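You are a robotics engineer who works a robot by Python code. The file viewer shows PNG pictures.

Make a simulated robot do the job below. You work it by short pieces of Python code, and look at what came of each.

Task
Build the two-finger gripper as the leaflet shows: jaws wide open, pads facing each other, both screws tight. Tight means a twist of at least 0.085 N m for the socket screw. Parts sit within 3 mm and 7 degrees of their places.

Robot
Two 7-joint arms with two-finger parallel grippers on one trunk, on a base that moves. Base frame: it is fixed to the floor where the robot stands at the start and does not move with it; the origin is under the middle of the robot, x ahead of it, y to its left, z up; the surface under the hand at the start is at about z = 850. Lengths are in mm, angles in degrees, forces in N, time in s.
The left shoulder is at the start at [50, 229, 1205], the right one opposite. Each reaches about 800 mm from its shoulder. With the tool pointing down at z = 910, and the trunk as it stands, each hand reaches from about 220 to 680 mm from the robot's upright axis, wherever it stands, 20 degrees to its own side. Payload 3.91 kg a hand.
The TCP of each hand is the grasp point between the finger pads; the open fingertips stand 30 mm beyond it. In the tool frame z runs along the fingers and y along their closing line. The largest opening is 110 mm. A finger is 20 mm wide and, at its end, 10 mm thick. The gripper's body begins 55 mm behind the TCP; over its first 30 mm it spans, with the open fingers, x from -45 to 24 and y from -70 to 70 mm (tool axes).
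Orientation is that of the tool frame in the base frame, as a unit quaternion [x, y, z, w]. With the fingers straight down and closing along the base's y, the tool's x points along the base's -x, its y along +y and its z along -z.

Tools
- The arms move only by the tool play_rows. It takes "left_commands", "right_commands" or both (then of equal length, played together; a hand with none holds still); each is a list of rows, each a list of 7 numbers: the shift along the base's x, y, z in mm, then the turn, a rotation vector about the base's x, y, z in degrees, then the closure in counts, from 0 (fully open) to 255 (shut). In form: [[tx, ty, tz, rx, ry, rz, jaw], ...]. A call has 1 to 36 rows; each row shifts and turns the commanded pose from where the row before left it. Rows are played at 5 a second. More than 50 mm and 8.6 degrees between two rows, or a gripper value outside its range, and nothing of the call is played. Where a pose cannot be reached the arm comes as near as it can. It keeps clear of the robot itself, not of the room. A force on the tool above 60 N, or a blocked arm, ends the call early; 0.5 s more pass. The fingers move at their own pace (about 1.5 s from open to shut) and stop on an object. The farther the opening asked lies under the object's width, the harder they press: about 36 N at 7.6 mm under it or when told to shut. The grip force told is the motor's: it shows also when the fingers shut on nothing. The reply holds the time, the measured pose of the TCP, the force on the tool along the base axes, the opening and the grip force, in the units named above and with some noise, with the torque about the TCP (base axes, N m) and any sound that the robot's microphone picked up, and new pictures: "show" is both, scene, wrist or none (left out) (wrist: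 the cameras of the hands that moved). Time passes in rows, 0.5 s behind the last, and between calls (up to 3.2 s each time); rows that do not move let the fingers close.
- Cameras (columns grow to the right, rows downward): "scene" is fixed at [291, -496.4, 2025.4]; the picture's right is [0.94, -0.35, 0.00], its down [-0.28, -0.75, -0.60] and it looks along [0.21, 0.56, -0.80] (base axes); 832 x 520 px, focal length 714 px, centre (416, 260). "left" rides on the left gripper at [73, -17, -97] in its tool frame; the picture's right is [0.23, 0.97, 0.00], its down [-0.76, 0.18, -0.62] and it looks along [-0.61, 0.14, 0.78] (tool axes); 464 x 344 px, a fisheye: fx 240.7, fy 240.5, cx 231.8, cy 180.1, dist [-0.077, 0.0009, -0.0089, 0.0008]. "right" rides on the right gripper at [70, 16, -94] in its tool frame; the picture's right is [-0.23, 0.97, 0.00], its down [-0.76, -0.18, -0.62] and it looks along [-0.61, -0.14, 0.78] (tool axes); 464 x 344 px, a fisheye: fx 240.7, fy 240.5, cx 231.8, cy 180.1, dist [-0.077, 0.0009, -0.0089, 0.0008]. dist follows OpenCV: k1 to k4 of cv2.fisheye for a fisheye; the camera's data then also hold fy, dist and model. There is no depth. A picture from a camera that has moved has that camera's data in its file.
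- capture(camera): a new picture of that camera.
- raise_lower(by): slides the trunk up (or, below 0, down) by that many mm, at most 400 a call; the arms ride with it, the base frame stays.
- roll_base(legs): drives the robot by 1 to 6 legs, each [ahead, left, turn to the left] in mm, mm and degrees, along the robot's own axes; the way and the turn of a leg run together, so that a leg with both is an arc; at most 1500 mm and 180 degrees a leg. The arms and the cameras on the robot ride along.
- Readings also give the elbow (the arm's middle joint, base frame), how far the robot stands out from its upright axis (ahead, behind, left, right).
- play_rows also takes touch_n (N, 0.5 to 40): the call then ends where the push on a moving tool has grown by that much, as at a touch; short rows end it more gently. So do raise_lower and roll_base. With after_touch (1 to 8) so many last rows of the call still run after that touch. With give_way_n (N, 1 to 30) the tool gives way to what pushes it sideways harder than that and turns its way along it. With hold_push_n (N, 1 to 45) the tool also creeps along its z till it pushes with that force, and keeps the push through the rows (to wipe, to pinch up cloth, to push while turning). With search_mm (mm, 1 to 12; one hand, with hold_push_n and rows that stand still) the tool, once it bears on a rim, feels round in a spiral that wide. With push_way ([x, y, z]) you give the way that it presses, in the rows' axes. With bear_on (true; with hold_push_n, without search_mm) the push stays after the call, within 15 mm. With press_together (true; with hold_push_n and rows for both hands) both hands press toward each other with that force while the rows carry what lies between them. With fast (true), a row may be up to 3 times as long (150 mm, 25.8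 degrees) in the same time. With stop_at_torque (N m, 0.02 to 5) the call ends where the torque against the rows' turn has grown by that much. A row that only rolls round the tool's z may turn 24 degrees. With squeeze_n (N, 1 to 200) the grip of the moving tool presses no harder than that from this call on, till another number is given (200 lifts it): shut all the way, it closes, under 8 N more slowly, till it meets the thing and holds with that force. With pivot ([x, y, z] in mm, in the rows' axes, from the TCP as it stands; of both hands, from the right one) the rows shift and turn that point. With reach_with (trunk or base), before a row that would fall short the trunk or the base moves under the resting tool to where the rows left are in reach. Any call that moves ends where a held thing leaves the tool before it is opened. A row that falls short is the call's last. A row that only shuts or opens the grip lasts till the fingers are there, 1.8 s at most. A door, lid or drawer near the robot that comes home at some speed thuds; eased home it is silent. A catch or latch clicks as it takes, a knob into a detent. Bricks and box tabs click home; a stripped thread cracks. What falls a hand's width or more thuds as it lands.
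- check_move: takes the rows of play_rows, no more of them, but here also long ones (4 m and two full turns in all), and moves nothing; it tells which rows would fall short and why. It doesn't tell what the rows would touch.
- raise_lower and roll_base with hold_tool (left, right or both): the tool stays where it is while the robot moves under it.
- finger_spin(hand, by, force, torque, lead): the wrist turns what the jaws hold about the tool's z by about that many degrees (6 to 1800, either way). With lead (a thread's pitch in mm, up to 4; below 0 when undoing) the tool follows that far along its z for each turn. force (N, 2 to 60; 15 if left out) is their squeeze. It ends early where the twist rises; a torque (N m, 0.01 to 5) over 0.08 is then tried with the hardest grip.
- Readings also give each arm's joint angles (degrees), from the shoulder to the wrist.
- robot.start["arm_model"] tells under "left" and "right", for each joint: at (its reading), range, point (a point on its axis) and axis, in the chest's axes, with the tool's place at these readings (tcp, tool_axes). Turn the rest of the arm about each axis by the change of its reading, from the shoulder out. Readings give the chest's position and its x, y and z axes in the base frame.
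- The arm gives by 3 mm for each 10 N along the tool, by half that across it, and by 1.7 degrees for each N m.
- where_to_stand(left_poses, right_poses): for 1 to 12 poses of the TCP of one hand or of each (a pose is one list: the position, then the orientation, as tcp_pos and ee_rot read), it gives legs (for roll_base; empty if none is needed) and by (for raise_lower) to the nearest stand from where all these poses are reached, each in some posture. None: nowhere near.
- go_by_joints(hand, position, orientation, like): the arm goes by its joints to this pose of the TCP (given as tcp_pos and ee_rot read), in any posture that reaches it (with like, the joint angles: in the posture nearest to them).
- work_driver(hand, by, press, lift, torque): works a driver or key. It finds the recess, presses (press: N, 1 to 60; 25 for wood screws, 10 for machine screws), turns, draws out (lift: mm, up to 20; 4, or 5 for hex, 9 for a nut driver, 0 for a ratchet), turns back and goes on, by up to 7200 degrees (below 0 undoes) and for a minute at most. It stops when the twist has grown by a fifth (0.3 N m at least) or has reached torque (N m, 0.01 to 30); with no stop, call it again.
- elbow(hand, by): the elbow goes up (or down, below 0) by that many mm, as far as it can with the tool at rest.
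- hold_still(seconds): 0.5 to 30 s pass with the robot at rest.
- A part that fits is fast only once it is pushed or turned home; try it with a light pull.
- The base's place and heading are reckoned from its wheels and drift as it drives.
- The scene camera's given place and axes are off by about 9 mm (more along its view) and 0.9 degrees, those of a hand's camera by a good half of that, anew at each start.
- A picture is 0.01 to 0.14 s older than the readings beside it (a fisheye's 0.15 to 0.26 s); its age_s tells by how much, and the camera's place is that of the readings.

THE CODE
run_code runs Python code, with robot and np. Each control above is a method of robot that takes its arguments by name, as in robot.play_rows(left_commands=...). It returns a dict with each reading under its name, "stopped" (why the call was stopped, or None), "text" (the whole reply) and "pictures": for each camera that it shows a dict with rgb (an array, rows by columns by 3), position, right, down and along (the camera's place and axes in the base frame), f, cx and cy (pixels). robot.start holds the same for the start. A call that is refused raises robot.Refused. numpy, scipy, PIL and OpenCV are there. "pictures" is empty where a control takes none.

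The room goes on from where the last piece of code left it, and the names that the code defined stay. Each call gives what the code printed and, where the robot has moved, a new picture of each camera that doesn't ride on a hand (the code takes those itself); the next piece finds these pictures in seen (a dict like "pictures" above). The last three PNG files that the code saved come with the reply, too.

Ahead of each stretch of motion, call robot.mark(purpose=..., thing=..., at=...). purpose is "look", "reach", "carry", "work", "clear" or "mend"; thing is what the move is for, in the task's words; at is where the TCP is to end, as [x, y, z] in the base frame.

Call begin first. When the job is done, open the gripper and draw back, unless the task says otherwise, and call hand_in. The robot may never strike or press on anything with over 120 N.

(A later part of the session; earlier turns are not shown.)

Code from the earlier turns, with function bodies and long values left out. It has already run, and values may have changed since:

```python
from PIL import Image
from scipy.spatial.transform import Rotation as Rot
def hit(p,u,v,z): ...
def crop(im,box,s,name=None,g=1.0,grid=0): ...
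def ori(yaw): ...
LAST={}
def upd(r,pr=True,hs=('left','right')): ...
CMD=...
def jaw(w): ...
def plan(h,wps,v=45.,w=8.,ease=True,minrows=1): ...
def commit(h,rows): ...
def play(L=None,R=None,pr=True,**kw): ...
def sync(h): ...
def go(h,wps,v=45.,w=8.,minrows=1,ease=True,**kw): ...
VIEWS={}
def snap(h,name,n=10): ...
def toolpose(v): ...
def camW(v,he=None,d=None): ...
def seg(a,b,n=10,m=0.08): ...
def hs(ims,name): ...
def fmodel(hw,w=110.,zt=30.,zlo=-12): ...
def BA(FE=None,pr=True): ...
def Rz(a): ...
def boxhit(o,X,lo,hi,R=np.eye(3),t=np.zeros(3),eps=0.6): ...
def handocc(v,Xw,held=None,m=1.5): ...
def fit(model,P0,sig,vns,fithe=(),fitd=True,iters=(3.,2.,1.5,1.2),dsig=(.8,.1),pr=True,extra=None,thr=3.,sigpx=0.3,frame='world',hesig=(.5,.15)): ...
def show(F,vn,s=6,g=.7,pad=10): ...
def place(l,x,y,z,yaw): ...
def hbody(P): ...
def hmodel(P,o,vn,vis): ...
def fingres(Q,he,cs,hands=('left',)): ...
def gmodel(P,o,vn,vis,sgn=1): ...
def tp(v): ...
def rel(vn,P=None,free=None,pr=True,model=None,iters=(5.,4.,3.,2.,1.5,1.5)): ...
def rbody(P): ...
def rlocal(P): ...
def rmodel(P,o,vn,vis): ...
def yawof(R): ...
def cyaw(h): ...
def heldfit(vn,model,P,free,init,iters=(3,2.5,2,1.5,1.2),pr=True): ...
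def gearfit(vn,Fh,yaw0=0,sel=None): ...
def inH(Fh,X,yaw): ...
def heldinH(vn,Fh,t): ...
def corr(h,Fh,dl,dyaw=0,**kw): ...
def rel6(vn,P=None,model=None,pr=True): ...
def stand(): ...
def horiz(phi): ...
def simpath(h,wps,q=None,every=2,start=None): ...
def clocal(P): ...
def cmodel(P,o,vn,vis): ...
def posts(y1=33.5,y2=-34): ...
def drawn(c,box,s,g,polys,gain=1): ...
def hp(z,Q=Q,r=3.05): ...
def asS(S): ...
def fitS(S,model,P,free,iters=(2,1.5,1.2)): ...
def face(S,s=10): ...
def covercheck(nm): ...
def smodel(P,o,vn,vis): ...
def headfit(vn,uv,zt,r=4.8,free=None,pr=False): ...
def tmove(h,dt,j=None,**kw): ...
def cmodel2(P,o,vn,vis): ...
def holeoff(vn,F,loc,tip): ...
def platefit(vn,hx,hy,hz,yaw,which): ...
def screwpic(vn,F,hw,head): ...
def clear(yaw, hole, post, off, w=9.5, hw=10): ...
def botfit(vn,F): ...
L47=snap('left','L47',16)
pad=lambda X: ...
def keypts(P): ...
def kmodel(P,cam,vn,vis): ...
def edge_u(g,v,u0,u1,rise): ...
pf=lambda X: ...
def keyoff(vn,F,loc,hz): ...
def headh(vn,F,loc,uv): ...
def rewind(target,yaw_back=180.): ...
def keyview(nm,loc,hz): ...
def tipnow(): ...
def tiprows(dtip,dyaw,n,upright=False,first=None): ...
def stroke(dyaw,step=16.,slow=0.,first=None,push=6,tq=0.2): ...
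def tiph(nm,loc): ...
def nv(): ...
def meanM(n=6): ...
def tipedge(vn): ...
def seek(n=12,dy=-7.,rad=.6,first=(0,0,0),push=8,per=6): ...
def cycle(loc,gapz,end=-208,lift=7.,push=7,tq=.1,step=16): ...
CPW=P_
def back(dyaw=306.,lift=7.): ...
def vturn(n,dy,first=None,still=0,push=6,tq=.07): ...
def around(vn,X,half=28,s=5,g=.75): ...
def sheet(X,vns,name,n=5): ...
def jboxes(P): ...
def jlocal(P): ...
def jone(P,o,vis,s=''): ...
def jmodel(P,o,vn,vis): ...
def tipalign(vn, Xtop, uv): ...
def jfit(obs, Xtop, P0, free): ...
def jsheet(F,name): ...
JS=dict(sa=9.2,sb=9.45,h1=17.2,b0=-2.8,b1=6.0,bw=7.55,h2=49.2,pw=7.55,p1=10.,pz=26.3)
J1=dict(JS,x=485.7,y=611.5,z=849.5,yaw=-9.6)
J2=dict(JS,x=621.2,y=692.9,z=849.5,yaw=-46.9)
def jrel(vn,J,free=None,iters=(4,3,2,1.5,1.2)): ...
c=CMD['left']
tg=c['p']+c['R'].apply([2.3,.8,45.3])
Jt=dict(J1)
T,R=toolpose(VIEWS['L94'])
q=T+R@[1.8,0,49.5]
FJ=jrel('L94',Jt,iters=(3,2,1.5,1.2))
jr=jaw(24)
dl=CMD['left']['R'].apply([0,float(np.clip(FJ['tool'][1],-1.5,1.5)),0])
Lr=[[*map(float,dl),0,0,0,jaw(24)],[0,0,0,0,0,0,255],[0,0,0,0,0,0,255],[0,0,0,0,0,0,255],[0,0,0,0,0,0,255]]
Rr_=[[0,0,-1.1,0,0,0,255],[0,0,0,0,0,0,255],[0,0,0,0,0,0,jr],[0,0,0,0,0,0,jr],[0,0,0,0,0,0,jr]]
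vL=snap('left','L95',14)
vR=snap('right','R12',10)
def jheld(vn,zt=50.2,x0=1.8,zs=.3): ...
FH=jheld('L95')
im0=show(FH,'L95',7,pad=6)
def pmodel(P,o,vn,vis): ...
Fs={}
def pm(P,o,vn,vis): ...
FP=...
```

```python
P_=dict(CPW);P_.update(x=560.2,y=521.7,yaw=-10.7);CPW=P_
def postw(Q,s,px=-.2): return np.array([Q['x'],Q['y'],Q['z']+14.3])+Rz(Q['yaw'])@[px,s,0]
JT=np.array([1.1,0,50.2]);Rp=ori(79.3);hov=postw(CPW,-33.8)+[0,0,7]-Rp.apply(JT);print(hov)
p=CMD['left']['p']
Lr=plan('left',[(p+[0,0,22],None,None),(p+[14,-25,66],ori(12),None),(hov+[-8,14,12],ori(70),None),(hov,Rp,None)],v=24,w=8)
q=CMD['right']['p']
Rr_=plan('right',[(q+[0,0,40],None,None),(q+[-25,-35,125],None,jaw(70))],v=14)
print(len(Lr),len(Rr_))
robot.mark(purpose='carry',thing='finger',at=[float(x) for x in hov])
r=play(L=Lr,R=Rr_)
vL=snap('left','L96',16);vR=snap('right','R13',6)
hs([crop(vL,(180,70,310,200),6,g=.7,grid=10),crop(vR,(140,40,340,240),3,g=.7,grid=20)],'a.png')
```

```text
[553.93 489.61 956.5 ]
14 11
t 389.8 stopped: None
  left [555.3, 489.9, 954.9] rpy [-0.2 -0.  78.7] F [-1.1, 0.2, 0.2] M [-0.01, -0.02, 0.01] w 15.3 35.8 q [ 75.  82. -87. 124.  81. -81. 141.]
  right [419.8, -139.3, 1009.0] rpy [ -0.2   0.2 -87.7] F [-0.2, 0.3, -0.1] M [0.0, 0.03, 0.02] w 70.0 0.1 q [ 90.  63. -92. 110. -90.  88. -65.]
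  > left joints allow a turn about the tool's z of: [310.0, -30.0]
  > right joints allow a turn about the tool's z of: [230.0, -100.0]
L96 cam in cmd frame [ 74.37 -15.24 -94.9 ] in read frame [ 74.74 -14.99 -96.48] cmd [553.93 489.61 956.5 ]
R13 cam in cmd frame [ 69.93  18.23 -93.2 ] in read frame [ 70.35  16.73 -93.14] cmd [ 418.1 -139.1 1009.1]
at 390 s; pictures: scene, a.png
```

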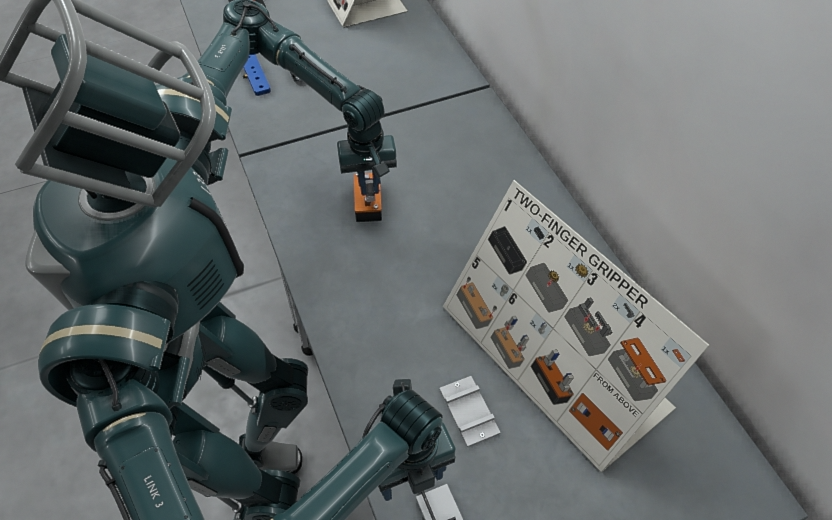

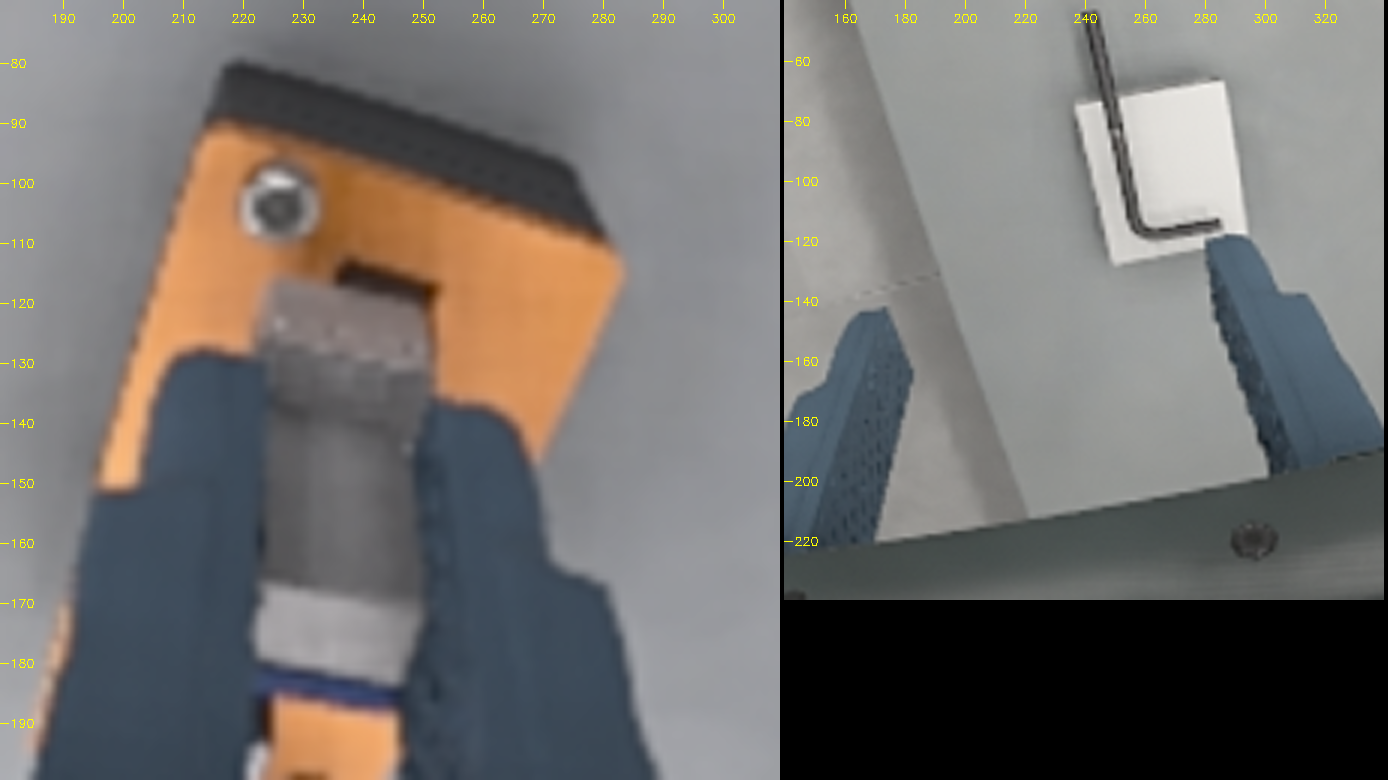

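```python
def jview(vn,s,zs=.3):
    FH=jheld(vn,x0=1.1,zs=zs);t=np.array([FH['P'][k] for k in('tx','ty','tz')]);v=VIEWS[vn]
    v['held']=[([t[0]-10.5,-10.5,t[2]-18],[t[0]+10.5,10.5,t[2]+.5]),([t[0]-11,-8.5,t[2]-50],[t[0]+4,8.5,t[2]-17])];v['cocc']=L47['cocc']
    F=rel(vn,CPW,model=cmodel2,free=dict(x=4,y=4,z=1.5,yaw=1.5));T,R=toolpose(v);pw=postw(F['P'],s);jw=T+R@t
    print('post top',pw,'socket',jw,'d',pw-jw,'dyaw',(F['P']['yaw']-yawof(R)+45)%90-45)
    hs([show(FH,vn,7,pad=6),show(F,vn,7,pad=8)],'a.png');return F,pw-jw
F,d=jview('L96',-33.8)
```

```text
{'tx': '1.13±0.15', 'ty': '0.12±0.13', 'tz': '49.97±0.23'}
  L96 26 med 0.23 rms 0.47 None
{'x': '559.57±0.29', 'y': '525.04±0.45', 'z': '883.99±1.30', 'yaw': '-15.50±0.37'}
  L96 18 med 0.18 rms 0.29 None
post top [550.34 492.52 898.29] socket [551.7  488.64 903.93] d [-1.35  3.88 -5.64] dyaw -4.287138472634695
at 390 s; pictures: a.png
```

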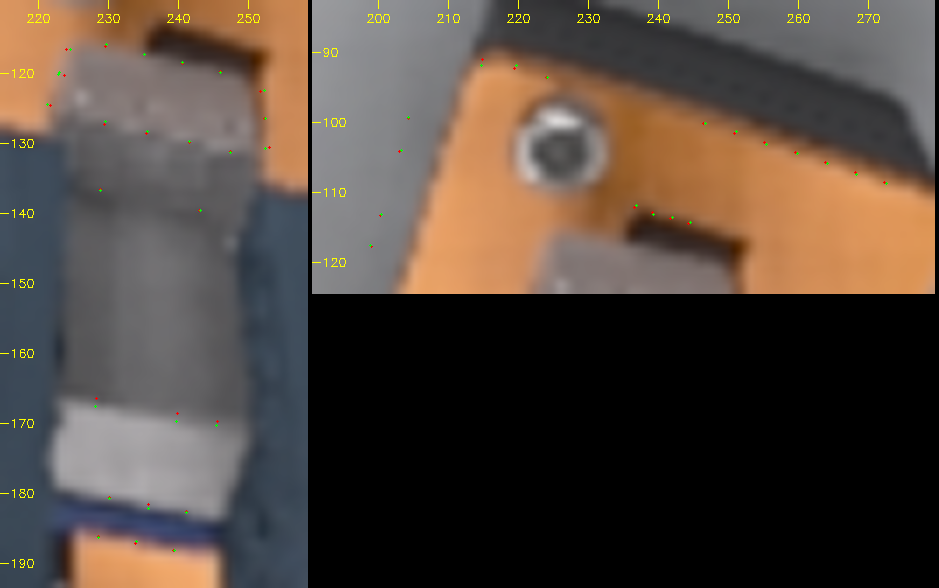

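```python
c=camW(VIEWS['L96']);a=hit(c,213.7,89.7,885);b=hit(c,284.8,111.8,885);print(a,b,np.linalg.norm(a-b))
yw=np.degrees(np.arctan2(*(a-b)[[1,0]]));ce=(a+b)/2+Rz(yw)@[0,54,0];print(yw,ce)
P_=dict(CPW);P_.update(x=ce[0],y=ce[1],yaw=yw);CPW=P_
F,d=jview('L96',-33.8)
```

```text
[567.55 465.51 885.  ] [513.61 480.39 885.  ] 55.94831901434546
-15.428420464252154 [554.95 525.01 885.  ]
{'tx': '1.13±0.15', 'ty': '0.12±0.13', 'tz': '49.97±0.23'}
  L96 26 med 0.23 rms 0.47 None
{'x': '554.92±0.14', 'y': '525.93±0.16', 'z': '884.84±0.41', 'yaw': '-15.34±0.25'}
  L96 32 med 0.10 rms 0.17 None
post top [545.78 493.39 899.14] socket [551.7  488.64 903.93] d [-5.91  4.75 -4.8 ] dyaw -4.132495265137251
at 390 s; pictures: a.png
```

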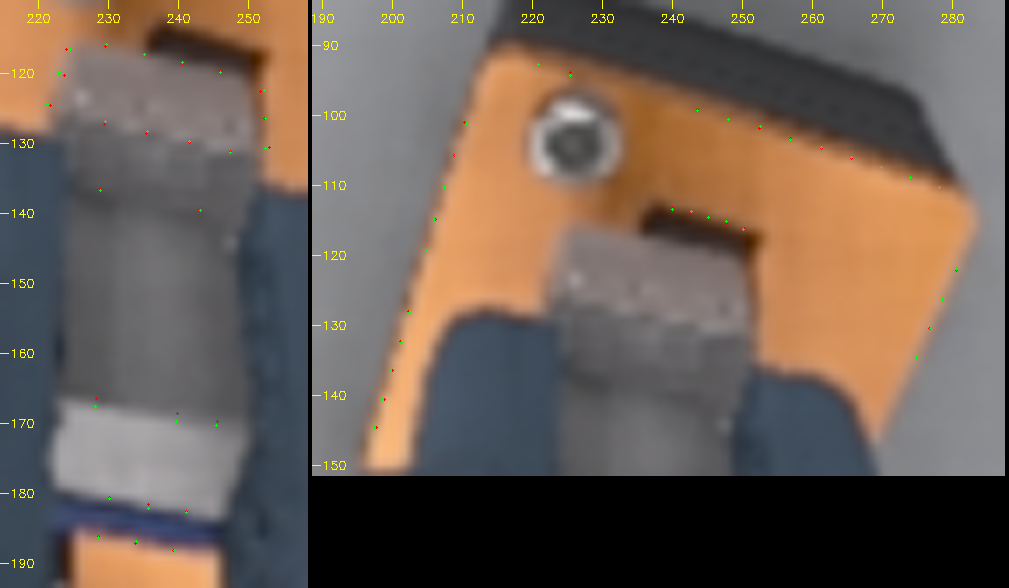

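```python
P_=dict(CPW);P_.update({k:F['P'][k] for k in('x','y','yaw')});CPW=P_
c=CMD['left'];tg=c['p']+[-5.9,4.75,-1.5]
robot.mark(purpose='carry',thing='finger',at=[float(x) for x in tg])
r=go('left',[(tg,Rot.from_euler('z',-4.1,degrees=True)*c['R'],None)],minrows=2)
vL=snap('left','L97',16);F,d=jview('L97',-33.8)
Q=dict(FP['P']);Q.update({k:F['P'][k] for k in('x','y','z','yaw')});X,D,ok=pmodel(Q,F['cs']['L97']['position'],'L97',True)
Image.fromarray(drawn(F['cs']['L97'],(215,100,265,140),18,.6,[(X[ok],(0,255,0))])).save('b.png')
```

```text
t 390.4 stopped: None
  left [547.4, 493.3, 953.7] rpy [-0.3  0.  75. ] F [0.3, -0.5, 0.2] M [0.01, 0.0, 0.03] w 15.3 35.8 q [ 74.  84. -87. 125.  81. -81. 137.]
  > left joints allow a turn about the tool's z of: [310.0, -30.0]
L97 cam in cmd frame [ 75.22 -16.95 -95.6 ] in read frame [ 74.08 -17.91 -96.76] cmd [548.03 494.36 955.  ]
{'tx': '0.96±0.15', 'ty': '-0.14±0.11', 'tz': '50.14±0.23'}
  L97 25 med 0.10 rms 0.45 None
{'x': '556.78±0.10', 'y': '525.50±0.16', 'z': '883.82±0.39', 'yaw': '-16.52±0.16'}
  L97 32 med 0.12 rms 0.22 None
post top [546.98 493.15 898.12] socket [547.52 492.37 902.95] d [-0.54  0.78 -4.83] dyaw -1.5297279556769183
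at 390 s; pictures: scene, a.png, b.png
```

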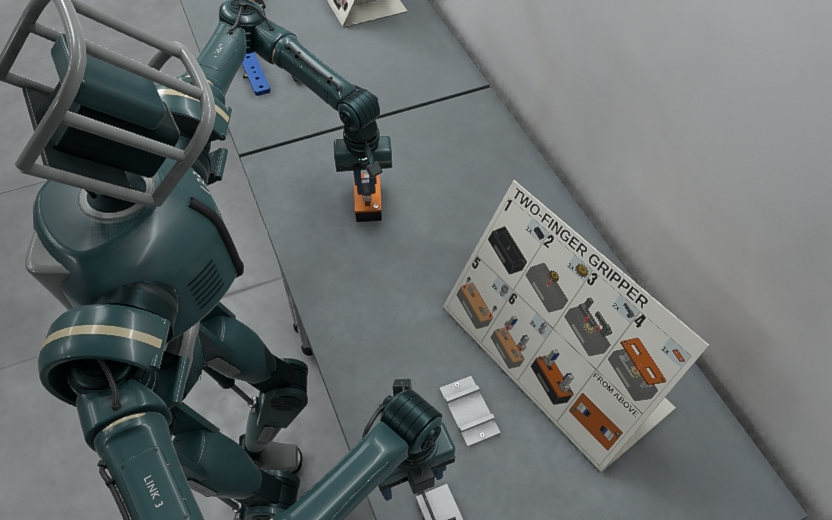

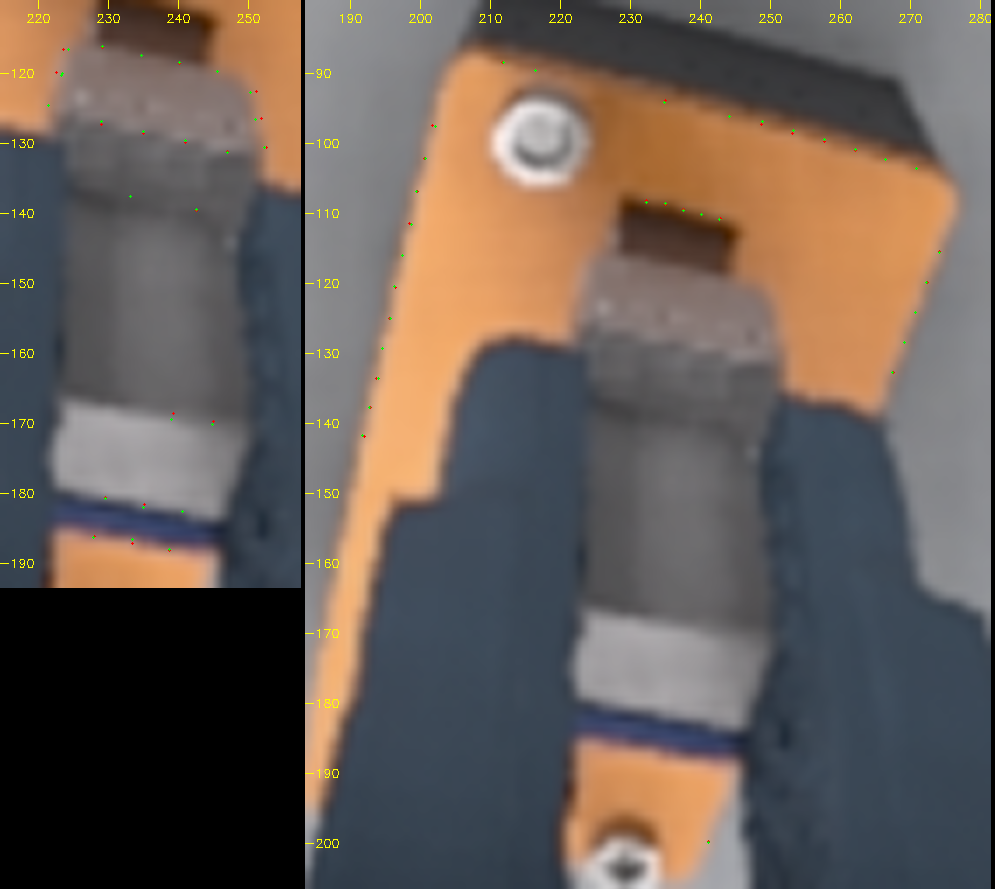

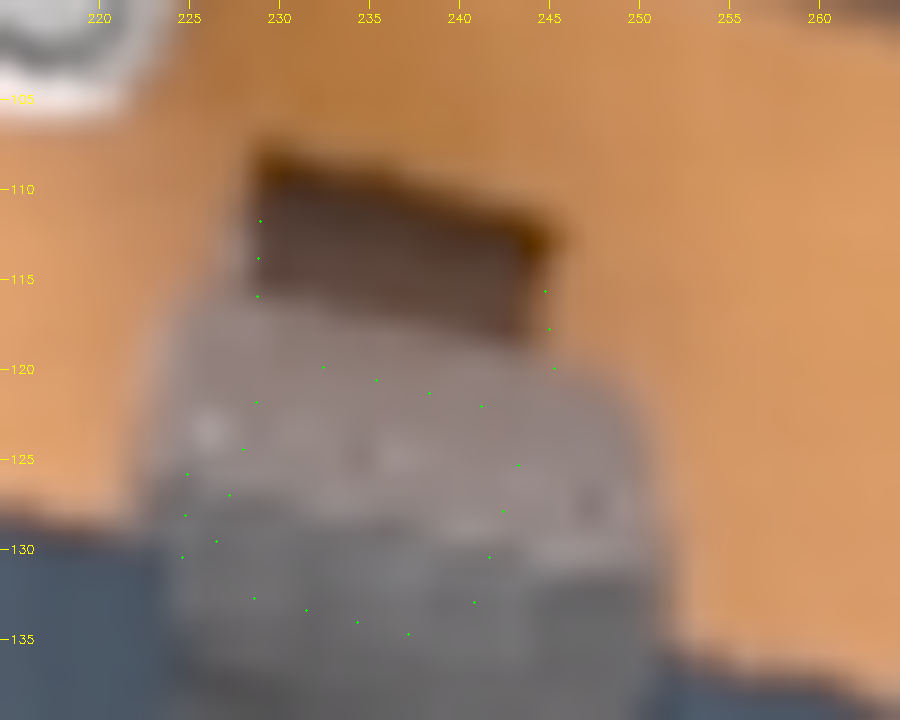

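```python
robot.mark(purpose='carry',thing='finger',at=[547.5,494,935.5])
rows=[[-.3,.7,-2.,0,0,-1.1,255]]+[[0,0,-1.5,0,0,0,255]]*4+[[0,0,-2.2,0,0,0,255]]*6
r=play(L=rows,touch_n=7)
vL=snap('left','L98',12);F,d=jview('L98',-33.8)
```

```text
t 392.1 stopped: stopped in row 6 (left hand): the force on the tool changed by as much as was asked; the commanded pose now lies on the row's line, as far along as the tool got
  left [548.6, 494.4, 948.7] rpy [ 0.1 -0.1 73.7] F [0.8, -0.1, -0.6] M [0.0, -0.03, 0.02] w 15.3 35.7 q [ 74.  83. -87. 125.  81. -80. 136.]
  > left joints allow a turn about the tool's z of: [300.0, -30.0]
  > stopped in row 6 (left hand): the force on the tool changed by as much as was asked; the commanded pose now lies on the row's line, as far along as the tool got
L98 cam in cmd frame [ 72.92 -16.56 -98.01] in read frame [ 72.92 -16.56 -98.01] cmd [548.6 494.4 948.7]
{'tx': '1.03±0.15', 'ty': '-0.20±0.13', 'tz': '50.07±0.23'}
  L98 24 med 0.19 rms 0.43 None
{'x': '556.67±0.15', 'y': '526.96±0.16', 'z': '885.23±0.41', 'yaw': '-16.38±0.24'}
  L98 31 med 0.16 rms 0.31 None
post top [546.94 494.58 899.53] socket [547.09 494.91 899.19] d [-0.15 -0.32  0.34] dyaw -0.17847042371555233
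at 392 s; pictures: scene, a.png
```

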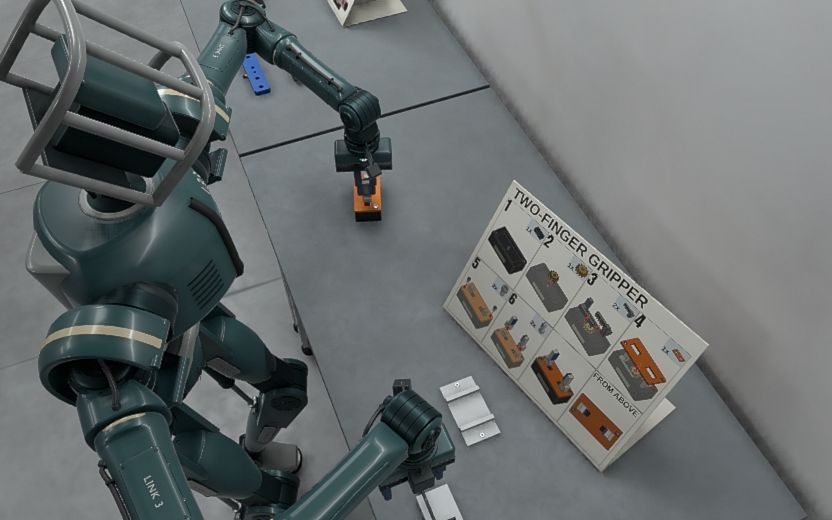

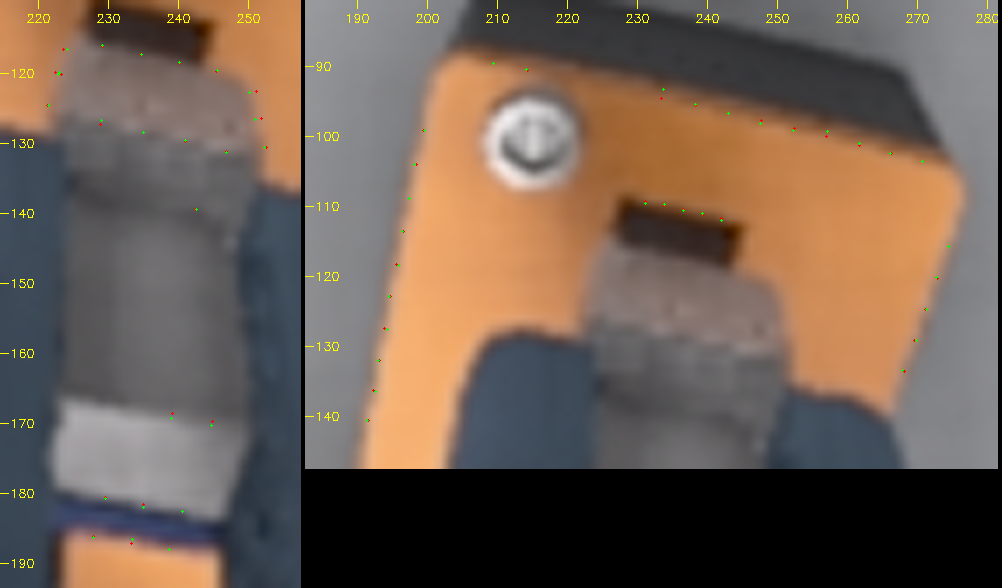

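```python
robot.mark(purpose='work',thing='finger',at=[548,494.4,935.5])
r=play(L=[[0,0,0,0,0,0,255]]*7,hold_push_n=14)
def contact(n=5,zt=50.):
    M=[];Fo=[]
    for i in range(n):
        r=robot.hold_still(seconds=0.5);upd(r,False);M.append(r['left_moment']);Fo.append(r['left_mean force'])
    M=np.mean(M,0);Fo=np.mean(Fo,0);z=-zt/1000
    x=(z*Fo[0]-M[1])/Fo[2];y=(M[0]+z*Fo[1])/Fo[2];print('F',Fo,'M',M,'contact rel TCP (world) mm',round(x*1000,1),round(y*1000,1),LAST['left_tcp_pos'])
if LAST['left_tcp_pos'][2]>946: contact()
vL=snap('left','L99',12);F,d=jview('L99',-33.8)
```

```text
t 393.7 stopped: None
  left [548.4, 496.2, 939.8] rpy [-0.  -0.3 73.7] F [-1.3, 1.8, 12.4] M [0.05, 0.11, 0.02] w 15.3 36.0 q [ 72.  83. -88. 124.  79. -79. 136.]
  > left joints allow a turn about the tool's z of: [300.0, -30.0]
  > heard: snap
L99 cam in cmd frame [ 75.87 -15.98 -98.02] in read frame [ 75.87 -15.98 -98.02] cmd [548.4 496.2 939.8]
{'tx': '0.92±0.16', 'ty': '-0.37±0.11', 'tz': '50.15±0.23'}
  L99 23 med 0.18 rms 0.42 None
{'x': '555.35±0.18', 'y': '524.71±0.15', 'z': '885.44±0.37', 'yaw': '-16.23±0.28'}
  L99 28 med 0.14 rms 0.29 None
post top [545.71 492.31 899.74] socket [546.33 494.36 890.29] d [-0.62 -2.04  9.44] dyaw 0.010291779836450132
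at 394 s; pictures: scene, a.png
```

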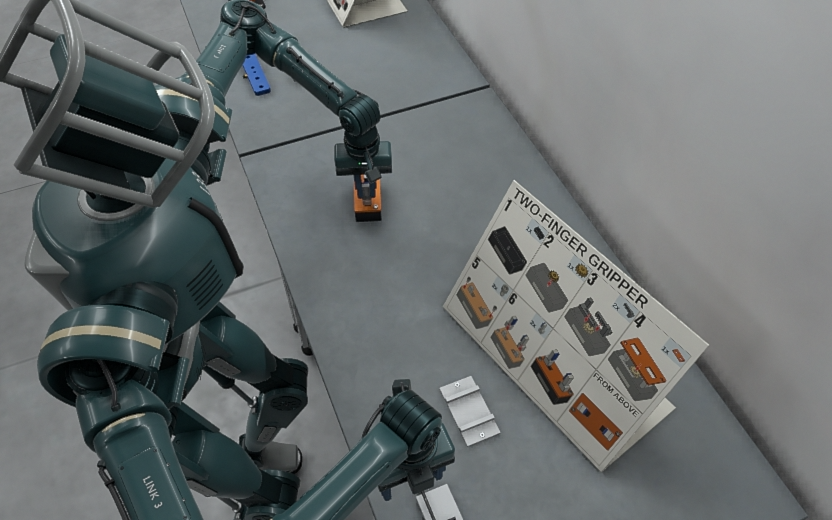

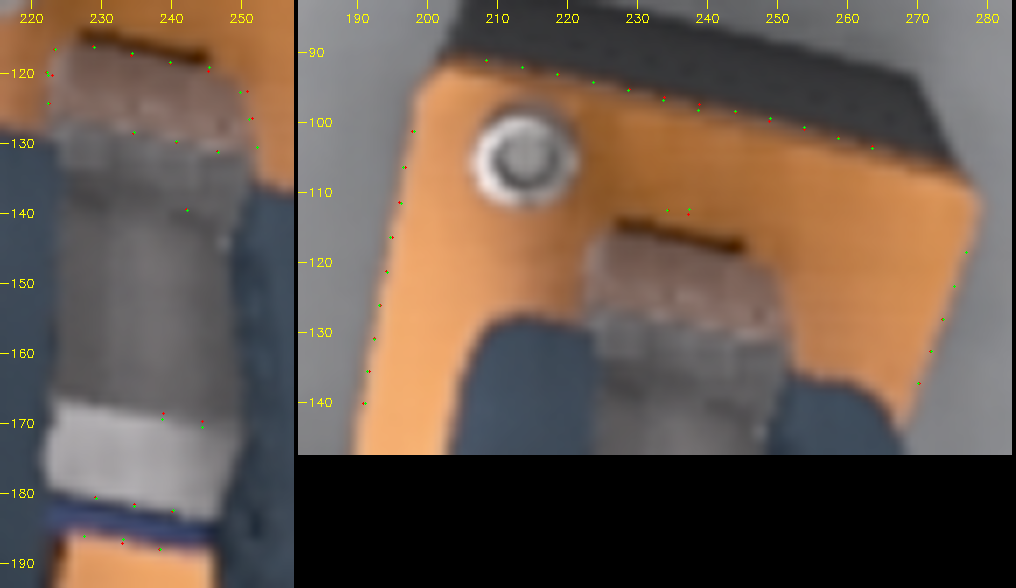

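```python
r=play(L=[[0,0,0,0,0,0,255]]*3,hold_push_n=22)
vL=snap('left','L100',12);F,d=jview('L100',-33.8)
```

```text
t 394.5 stopped: None
  left [548.3, 496.1, 939.7] rpy [-0.2 -0.4 73.7] F [-3.1, 2.0, 21.3] M [0.06, 0.11, 0.0] w 15.3 35.7 q [ 72.  83. -88. 124.  79. -79. 136.]
  > left joints allow a turn about the tool's z of: [300.0, -30.0]
L100 cam in cmd frame [ 74.64 -16.88 -97.52] in read frame [ 74.64 -16.88 -97.52] cmd [548.3 496.1 939.7]
{'tx': '0.90±0.15', 'ty': '-0.36±0.10', 'tz': '50.16±0.23'}
  L100 24 med 0.16 rms 0.39 None
{'x': '556.89±0.17', 'y': '526.79±0.16', 'z': '884.78±0.39', 'yaw': '-16.15±0.26'}
  L100 28 med 0.11 rms 0.22 None
post top [547.29 494.38 899.08] socket [547.47 494.92 889.47] d [-0.18 -0.55  9.61] dyaw 0.13394287174325825
at 395 s; pictures: scene, a.png
```

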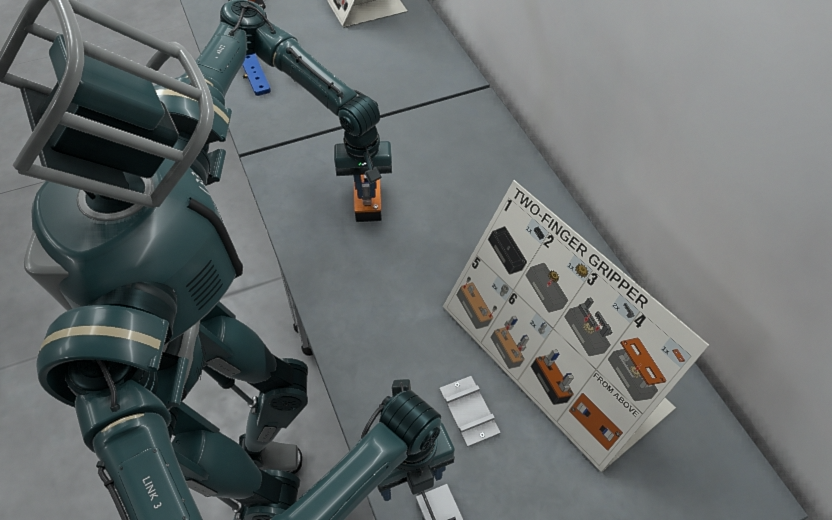

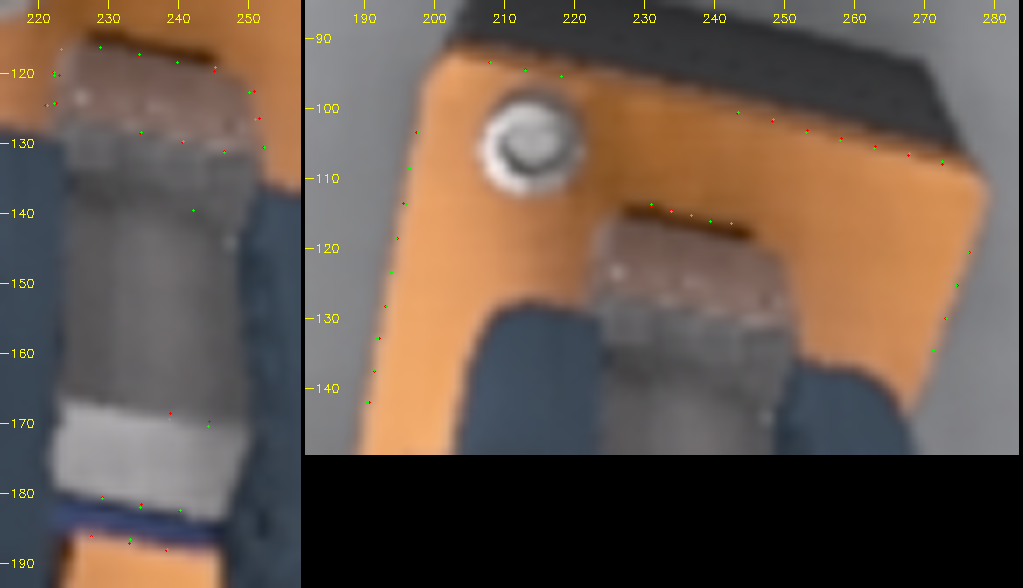

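```python
P_=dict(CPW);P_.update(x=556.4,y=526.3,yaw=-16.2);CPW=P_
out=Rz(-16.2)@[0,-1.,0]
robot.mark(purpose='work',thing='finger',at=[float(x) for x in np.array(LAST['left_tcp_pos'])+out*4])
rows=[[0,0,3.,0,0,0,255],[-.3,.2,3.,0,0,0,255],[0,0,0,0,0,0,255],[0,0,0,0,0,0,255]]+[[*map(float,out*1.0),0,0,0,255]]*4+[[0,0,0,0,0,0,255]]*2
r=play(L=rows,hold_push_n=1)
vL=snap('left','L101',12);F,d=jview('L101',-33.8);print(Rz(F['P']['yaw']).T@d)
```

```text
t 396.7 stopped: None
  left [545.6, 491.8, 940.3] rpy [-0.  -0.4 73.7] F [0.8, 0.4, -0.2] M [0.05, 0.0, -0.04] w 15.3 35.8 q [ 72.  83. -87. 125.  79. -79. 137.]
  > left joints allow a turn about the tool's z of: [310.0, -30.0]
L101 cam in cmd frame [ 72.78 -17.41 -97.62] in read frame [ 72.78 -17.41 -97.62] cmd [545.6 491.8 940.3]
{'tx': '0.85±0.15', 'ty': '-0.35±0.10', 'tz': '50.21±0.23'}
  L101 23 med 0.19 rms 0.34 None
{'x': '556.15±0.11', 'y': '526.84±0.18', 'z': '884.87±0.42', 'yaw': '-16.84±0.17'}
  L101 22 med 0.14 rms 0.21 None
post top [546.16 494.54 899.17] socket [545.52 491.99 889.96] d [0.65 2.55 9.22] dyaw -0.5910839315604335
[-0.12  2.63  9.22]
at 397 s; pictures: scene, a.png
```

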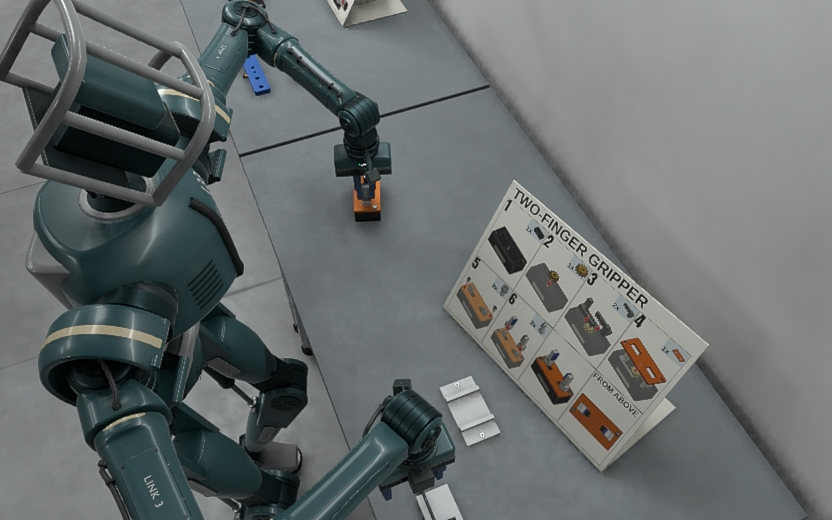

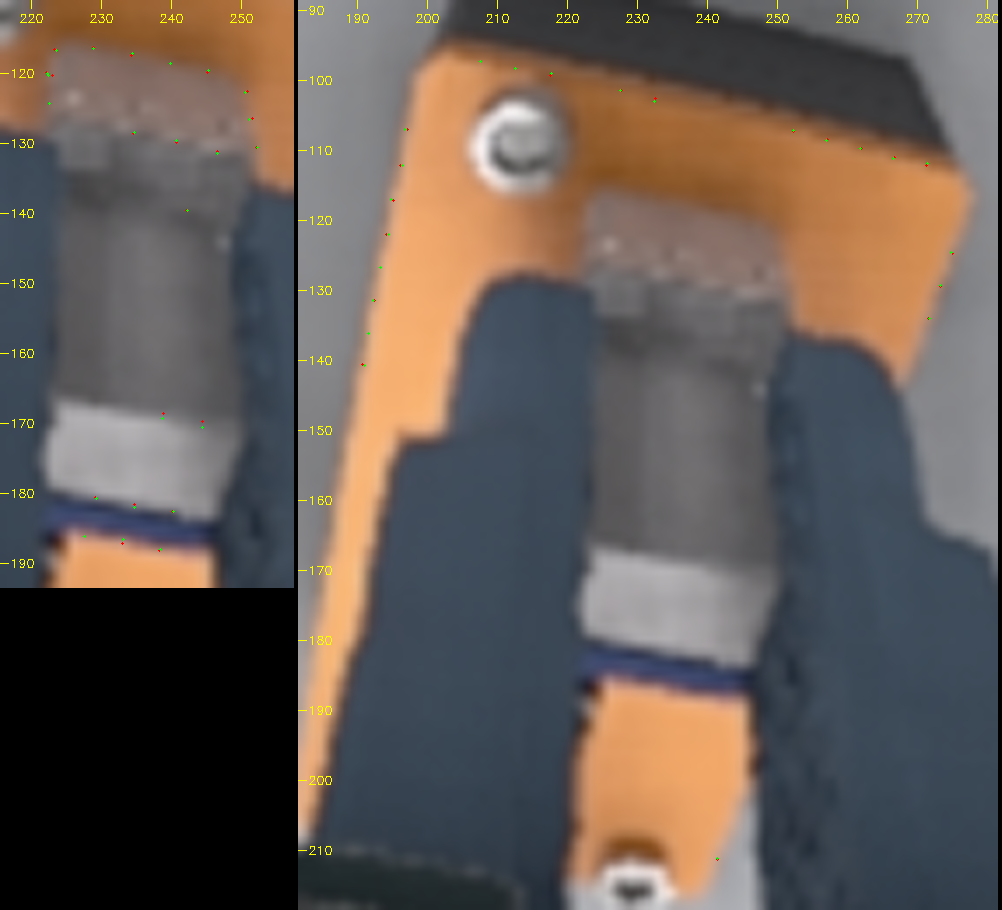

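```python
sync('left');p=CMD['left']['p'].copy();jo=jaw(34)
g2=np.array([J2['x'],J2['y'],0])+Rz(J2['yaw'])@[0.,0,0]
L0=[[0,0,0,0,0,0,jo]]*2+[[0,0,12,0,0,0,jo],[0,0,22,0,0,0,jo],[2,5,14,0,0,0,jo]]
sv=dict(CMD['left']);commit('left',L0)
L1=plan('left',[([585,590,992],ori(15),None),(g2+[-4,-10,962],ori(-42),None),(g2+[0,0,946],ori(-46.9),None)],v=24,w=8.2);CMD['left'].update(sv)
print(len(L1),robot.check_move(left_commands=L0+L1)['text'])
robot.mark(purpose='reach',thing='finger',at=[float(x) for x in g2+[0,0,946]])
r=play(L=L0+L1)
vL=snap('left','L102',16);FJ=jrel('L102',J2)
hs([show(FJ,'L102',9,pad=6),crop(vL,(0,60,200,260),4,g=.7,grid=20)],'a.png')
```

```text
16 every row is in reach
t 401.6 stopped: None
  left [621.6, 693.6, 943.7] rpy [  0.1  -0.2 -47. ] F [-0.3, 0.3, 0.5] M [0.02, 0.0, 0.02] w 34.4 0.1 q [ 67.  94. -82.  94.  91. -75. -28.]
  > left joints allow a turn about the tool's z of: [140.0, -200.0]
L102 cam in cmd frame [ 73.37 -17.08 -94.8 ] in read frame [ 72.73 -17.86 -97.4 ] cmd [621.2 692.9 946. ]
{'x': '621.80±0.25', 'y': '694.18±0.18', 'z': '849.70±0.59', 'yaw': '-48.75±0.42'}
  L102 73 med 0.30 rms 0.44 None
in tool [ 1.36  0.03 93.7  -1.67]
at 402 s; pictures: scene, a.png
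```

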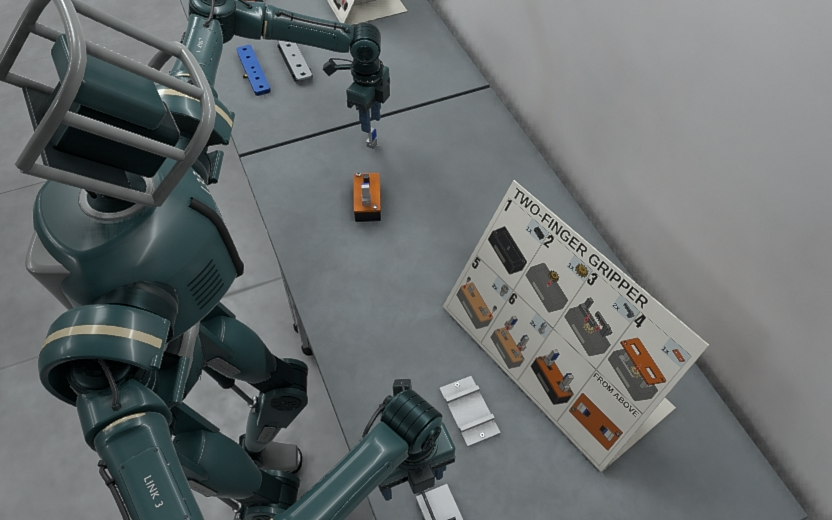

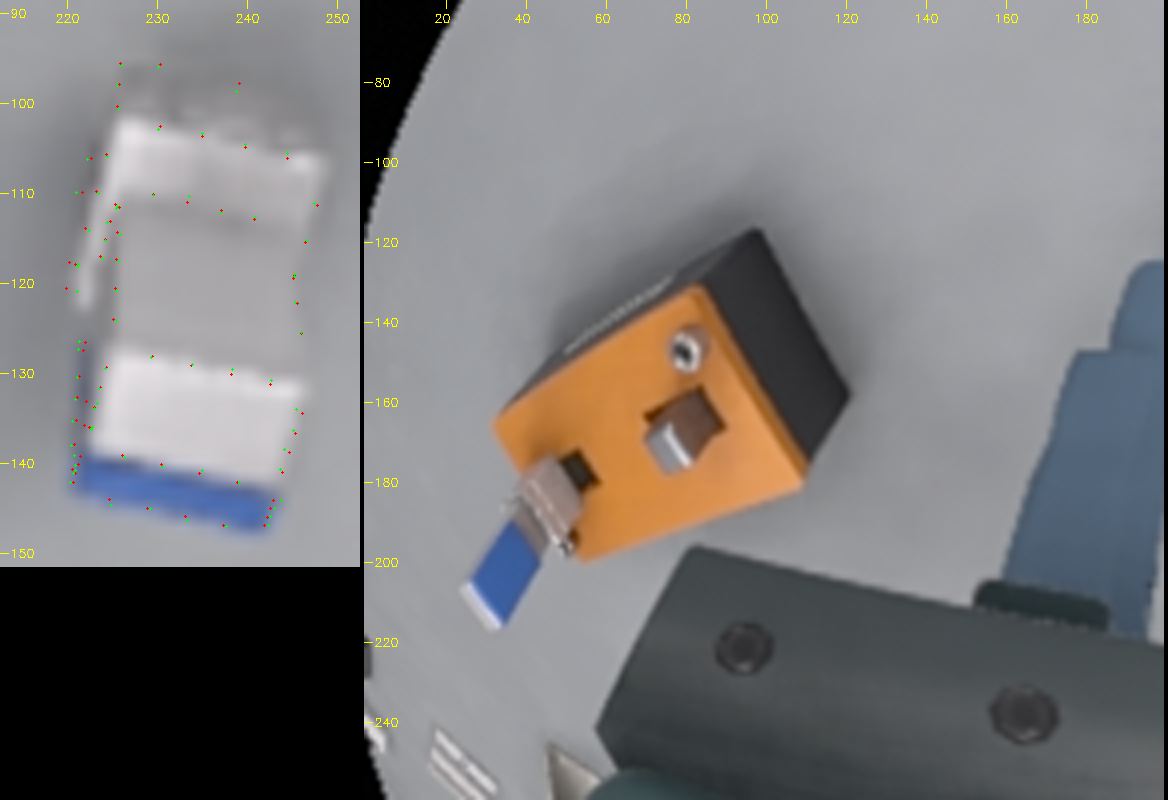

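```python
v=VIEWS['L102'];v['held']=[];v['cocc']=L47['cocc']+[([-10.5,-47,3],[10.5,-25,23]),([-8.5,-41,22],[8.5,-25,55])]
Fc=rel('L102',CPW,model=cmodel2,free=dict(x=4,y=4,z=2,yaw=1.5));Fs['L102']=Fc['P']
P1=dict(FP['P']);P1.update(ps1=35.5,ps2=36)
def pm1(P,o,vn,vis):
    out=pm(P,o,vn,vis);n=len(out[0])//2;return tuple(a[:n] for a in out)
FP1=fit(pm1,P1,dict(px1=.5,ps1=2),['L102'],fitd=False,iters=(1.5,1.2),thr=6)
hs([show(Fc,'L102',8,pad=6),show(FP1,'L102',16,pad=6)],'b.png')
c=CMD['left'];tg=c['p']+c['R'].apply([.2,0,43.6])
Lr=plan('left',[(tg,Rot.from_euler('z',-1.2,degrees=True)*c['R'],None)],v=11)+[[0,0,0,0,0,0,jaw(24)]]+[[0,0,0,0,0,0,255]]*3
robot.mark(purpose='reach',thing='finger',at=[float(x) for x in tg])
r=play(L=Lr)
vL=snap('left','L103',14);FH=jheld('L103',x0=1.1);hs([show(FH,'L103',7,pad=8)],'a.png')
```

```text
{'x': '557.56±0.08', 'y': '526.47±0.47', 'z': '886.43±0.47', 'yaw': '-17.19±0.16'}
  L102 61 med 0.12 rms 0.34 None
{'px1': '0.01±0.11', 'ps1': '34.16±0.17'}
  L102 22 med 0.19 rms 0.37 None
t 404.4 stopped: None
  left [621.4, 693.5, 903.1] rpy [  0.2  -0.1 -48.2] F [0.4, 1.1, -0.2] M [-0.04, 0.01, -0.01] w 15.4 35.9 q [ 63.  92. -85.  92.  90. -68. -29.]
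  > left joints allow a turn about the tool's z of: [140.0, -200.0]
L103 cam in cmd frame [ 72.5  -17.53 -98.2 ] in read frame [ 72.27 -17.9  -97.62] cmd [621.06 693.05 902.4 ]
{'tx': '2.09±0.19', 'ty': '-0.27±0.13', 'tz': '50.37±0.27'}
  L103 17 med 0.42 rms 0.52 None
at 404 s; pictures: scene, b.png, a.png
```

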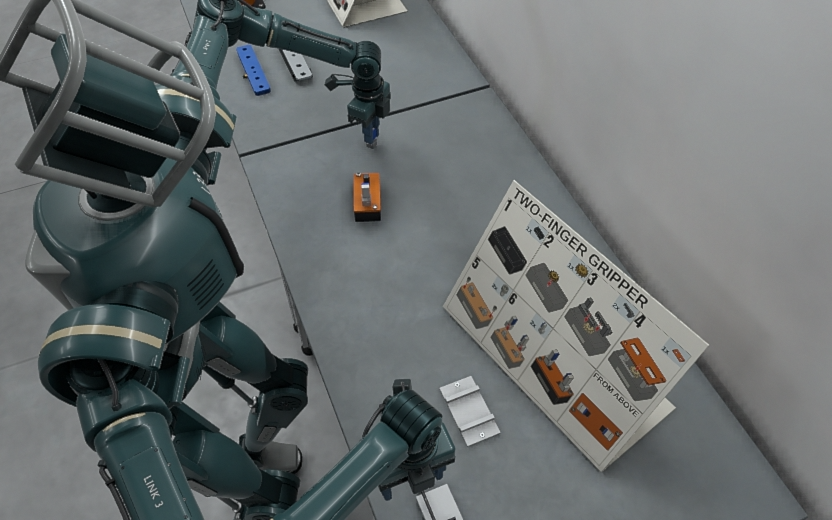

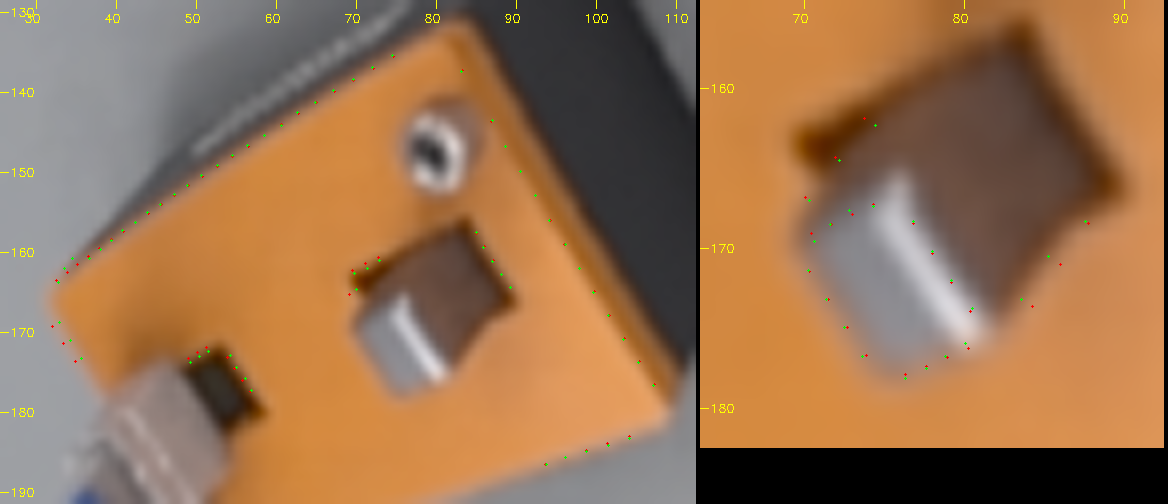

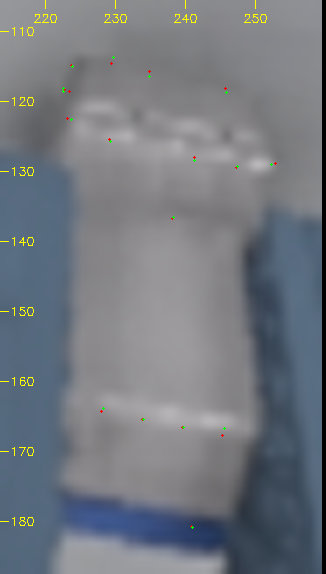

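```python
FH=jheld('L103',zt=52.6,x0=1.1,zs=.5);JT=np.array([FH['P']['tx'],-.2,FH['P']['tz']])
P_=dict(CPW);P_.update(x=556.5,y=526.6,yaw=-16.7);CPW=P_
Rp=ori(-106.7);hov=postw(CPW,34.8)+[0,0,6]-Rp.apply(JT);print(hov)
p=CMD['left']['p']
robot.mark(purpose='carry',thing='finger',at=[float(x) for x in hov])
r=go('left',[(p+[0,0,20],None,None),(p+[-12,-30,62],ori(-63),None),(hov+[5,12,10],ori(-100),None),(hov,Rp,None)],v=22,w=8)
def jview(vn,s,zs=.25):
    FH=jheld(vn,zt=JT[2],x0=JT[0],zs=zs);t=np.array([FH['P'][k] for k in('tx','ty','tz')]);v=VIEWS[vn]
    v['held']=[([t[0]-10.5,-10.5,t[2]-18],[t[0]+10.5,10.5,t[2]+.5]),([t[0]-11,-8.5,t[2]-50],[t[0]+4,8.5,t[2]-17])];v['cocc']=VIEWS['L102']['cocc']
    F=rel(vn,CPW,model=cmodel2,free=dict(x=4,y=4,z=1.5,yaw=1.5));T,R=toolpose(v);pw=postw(F['P'],s);jw=T+R@t
    print('post top',pw,'socket',jw,'d',pw-jw,'dyaw',(F['P']['yaw']-yawof(R)+45)%90-45,'socket local',Rz(F['P']['yaw']).T@(jw-[F['P'][k] for k in 'xyz']))
    hs([show(FH,vn,7,pad=6),show(F,vn,7,pad=8)],'a.png');return F,pw-jw
vL=snap('left','L104',16);F,d=jview('L104',34.8)
```

```text
{'tx': '1.45±0.26', 'ty': '-0.16±0.13', 'tz': '52.72±0.37'}
  L103 22 med 0.53 rms 0.60 None
[566.08 558.55 958.02]
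t 406.8 stopped: None
  left [566.8, 558.3, 957.5] rpy [   0.1    0.1 -107.2] F [-0.2, -0.7, -1.0] M [0.02, 0.0, 0.03] w 15.4 36.1 q [ 64.  92. -77. 119.  84. -79. -59.]
  > left joints allow a turn about the tool's z of: [110.0, -230.0]
L104 cam in cmd frame [ 73.45 -15.65 -97.68] in read frame [ 73.48 -16.99 -98.1 ] cmd [566.08 558.55 958.02]
{'tx': '1.50±0.14', 'ty': '-0.38±0.11', 'tz': '52.79±0.21'}
  L104 25 med 0.29 rms 0.45 None
{'x': '557.07±0.11', 'y': '523.75±0.16', 'z': '884.16±0.43', 'yaw': '-17.72±0.18'}
  L104 32 med 0.19 rms 0.34 None
post top [567.48 556.96 898.46] socket [568.01 559.37 905.21] d [-0.54 -2.41 -6.75] dyaw -0.6598098610974716 socket local [-0.42 37.26 21.05]
at 407 s; pictures: scene, a.png
```

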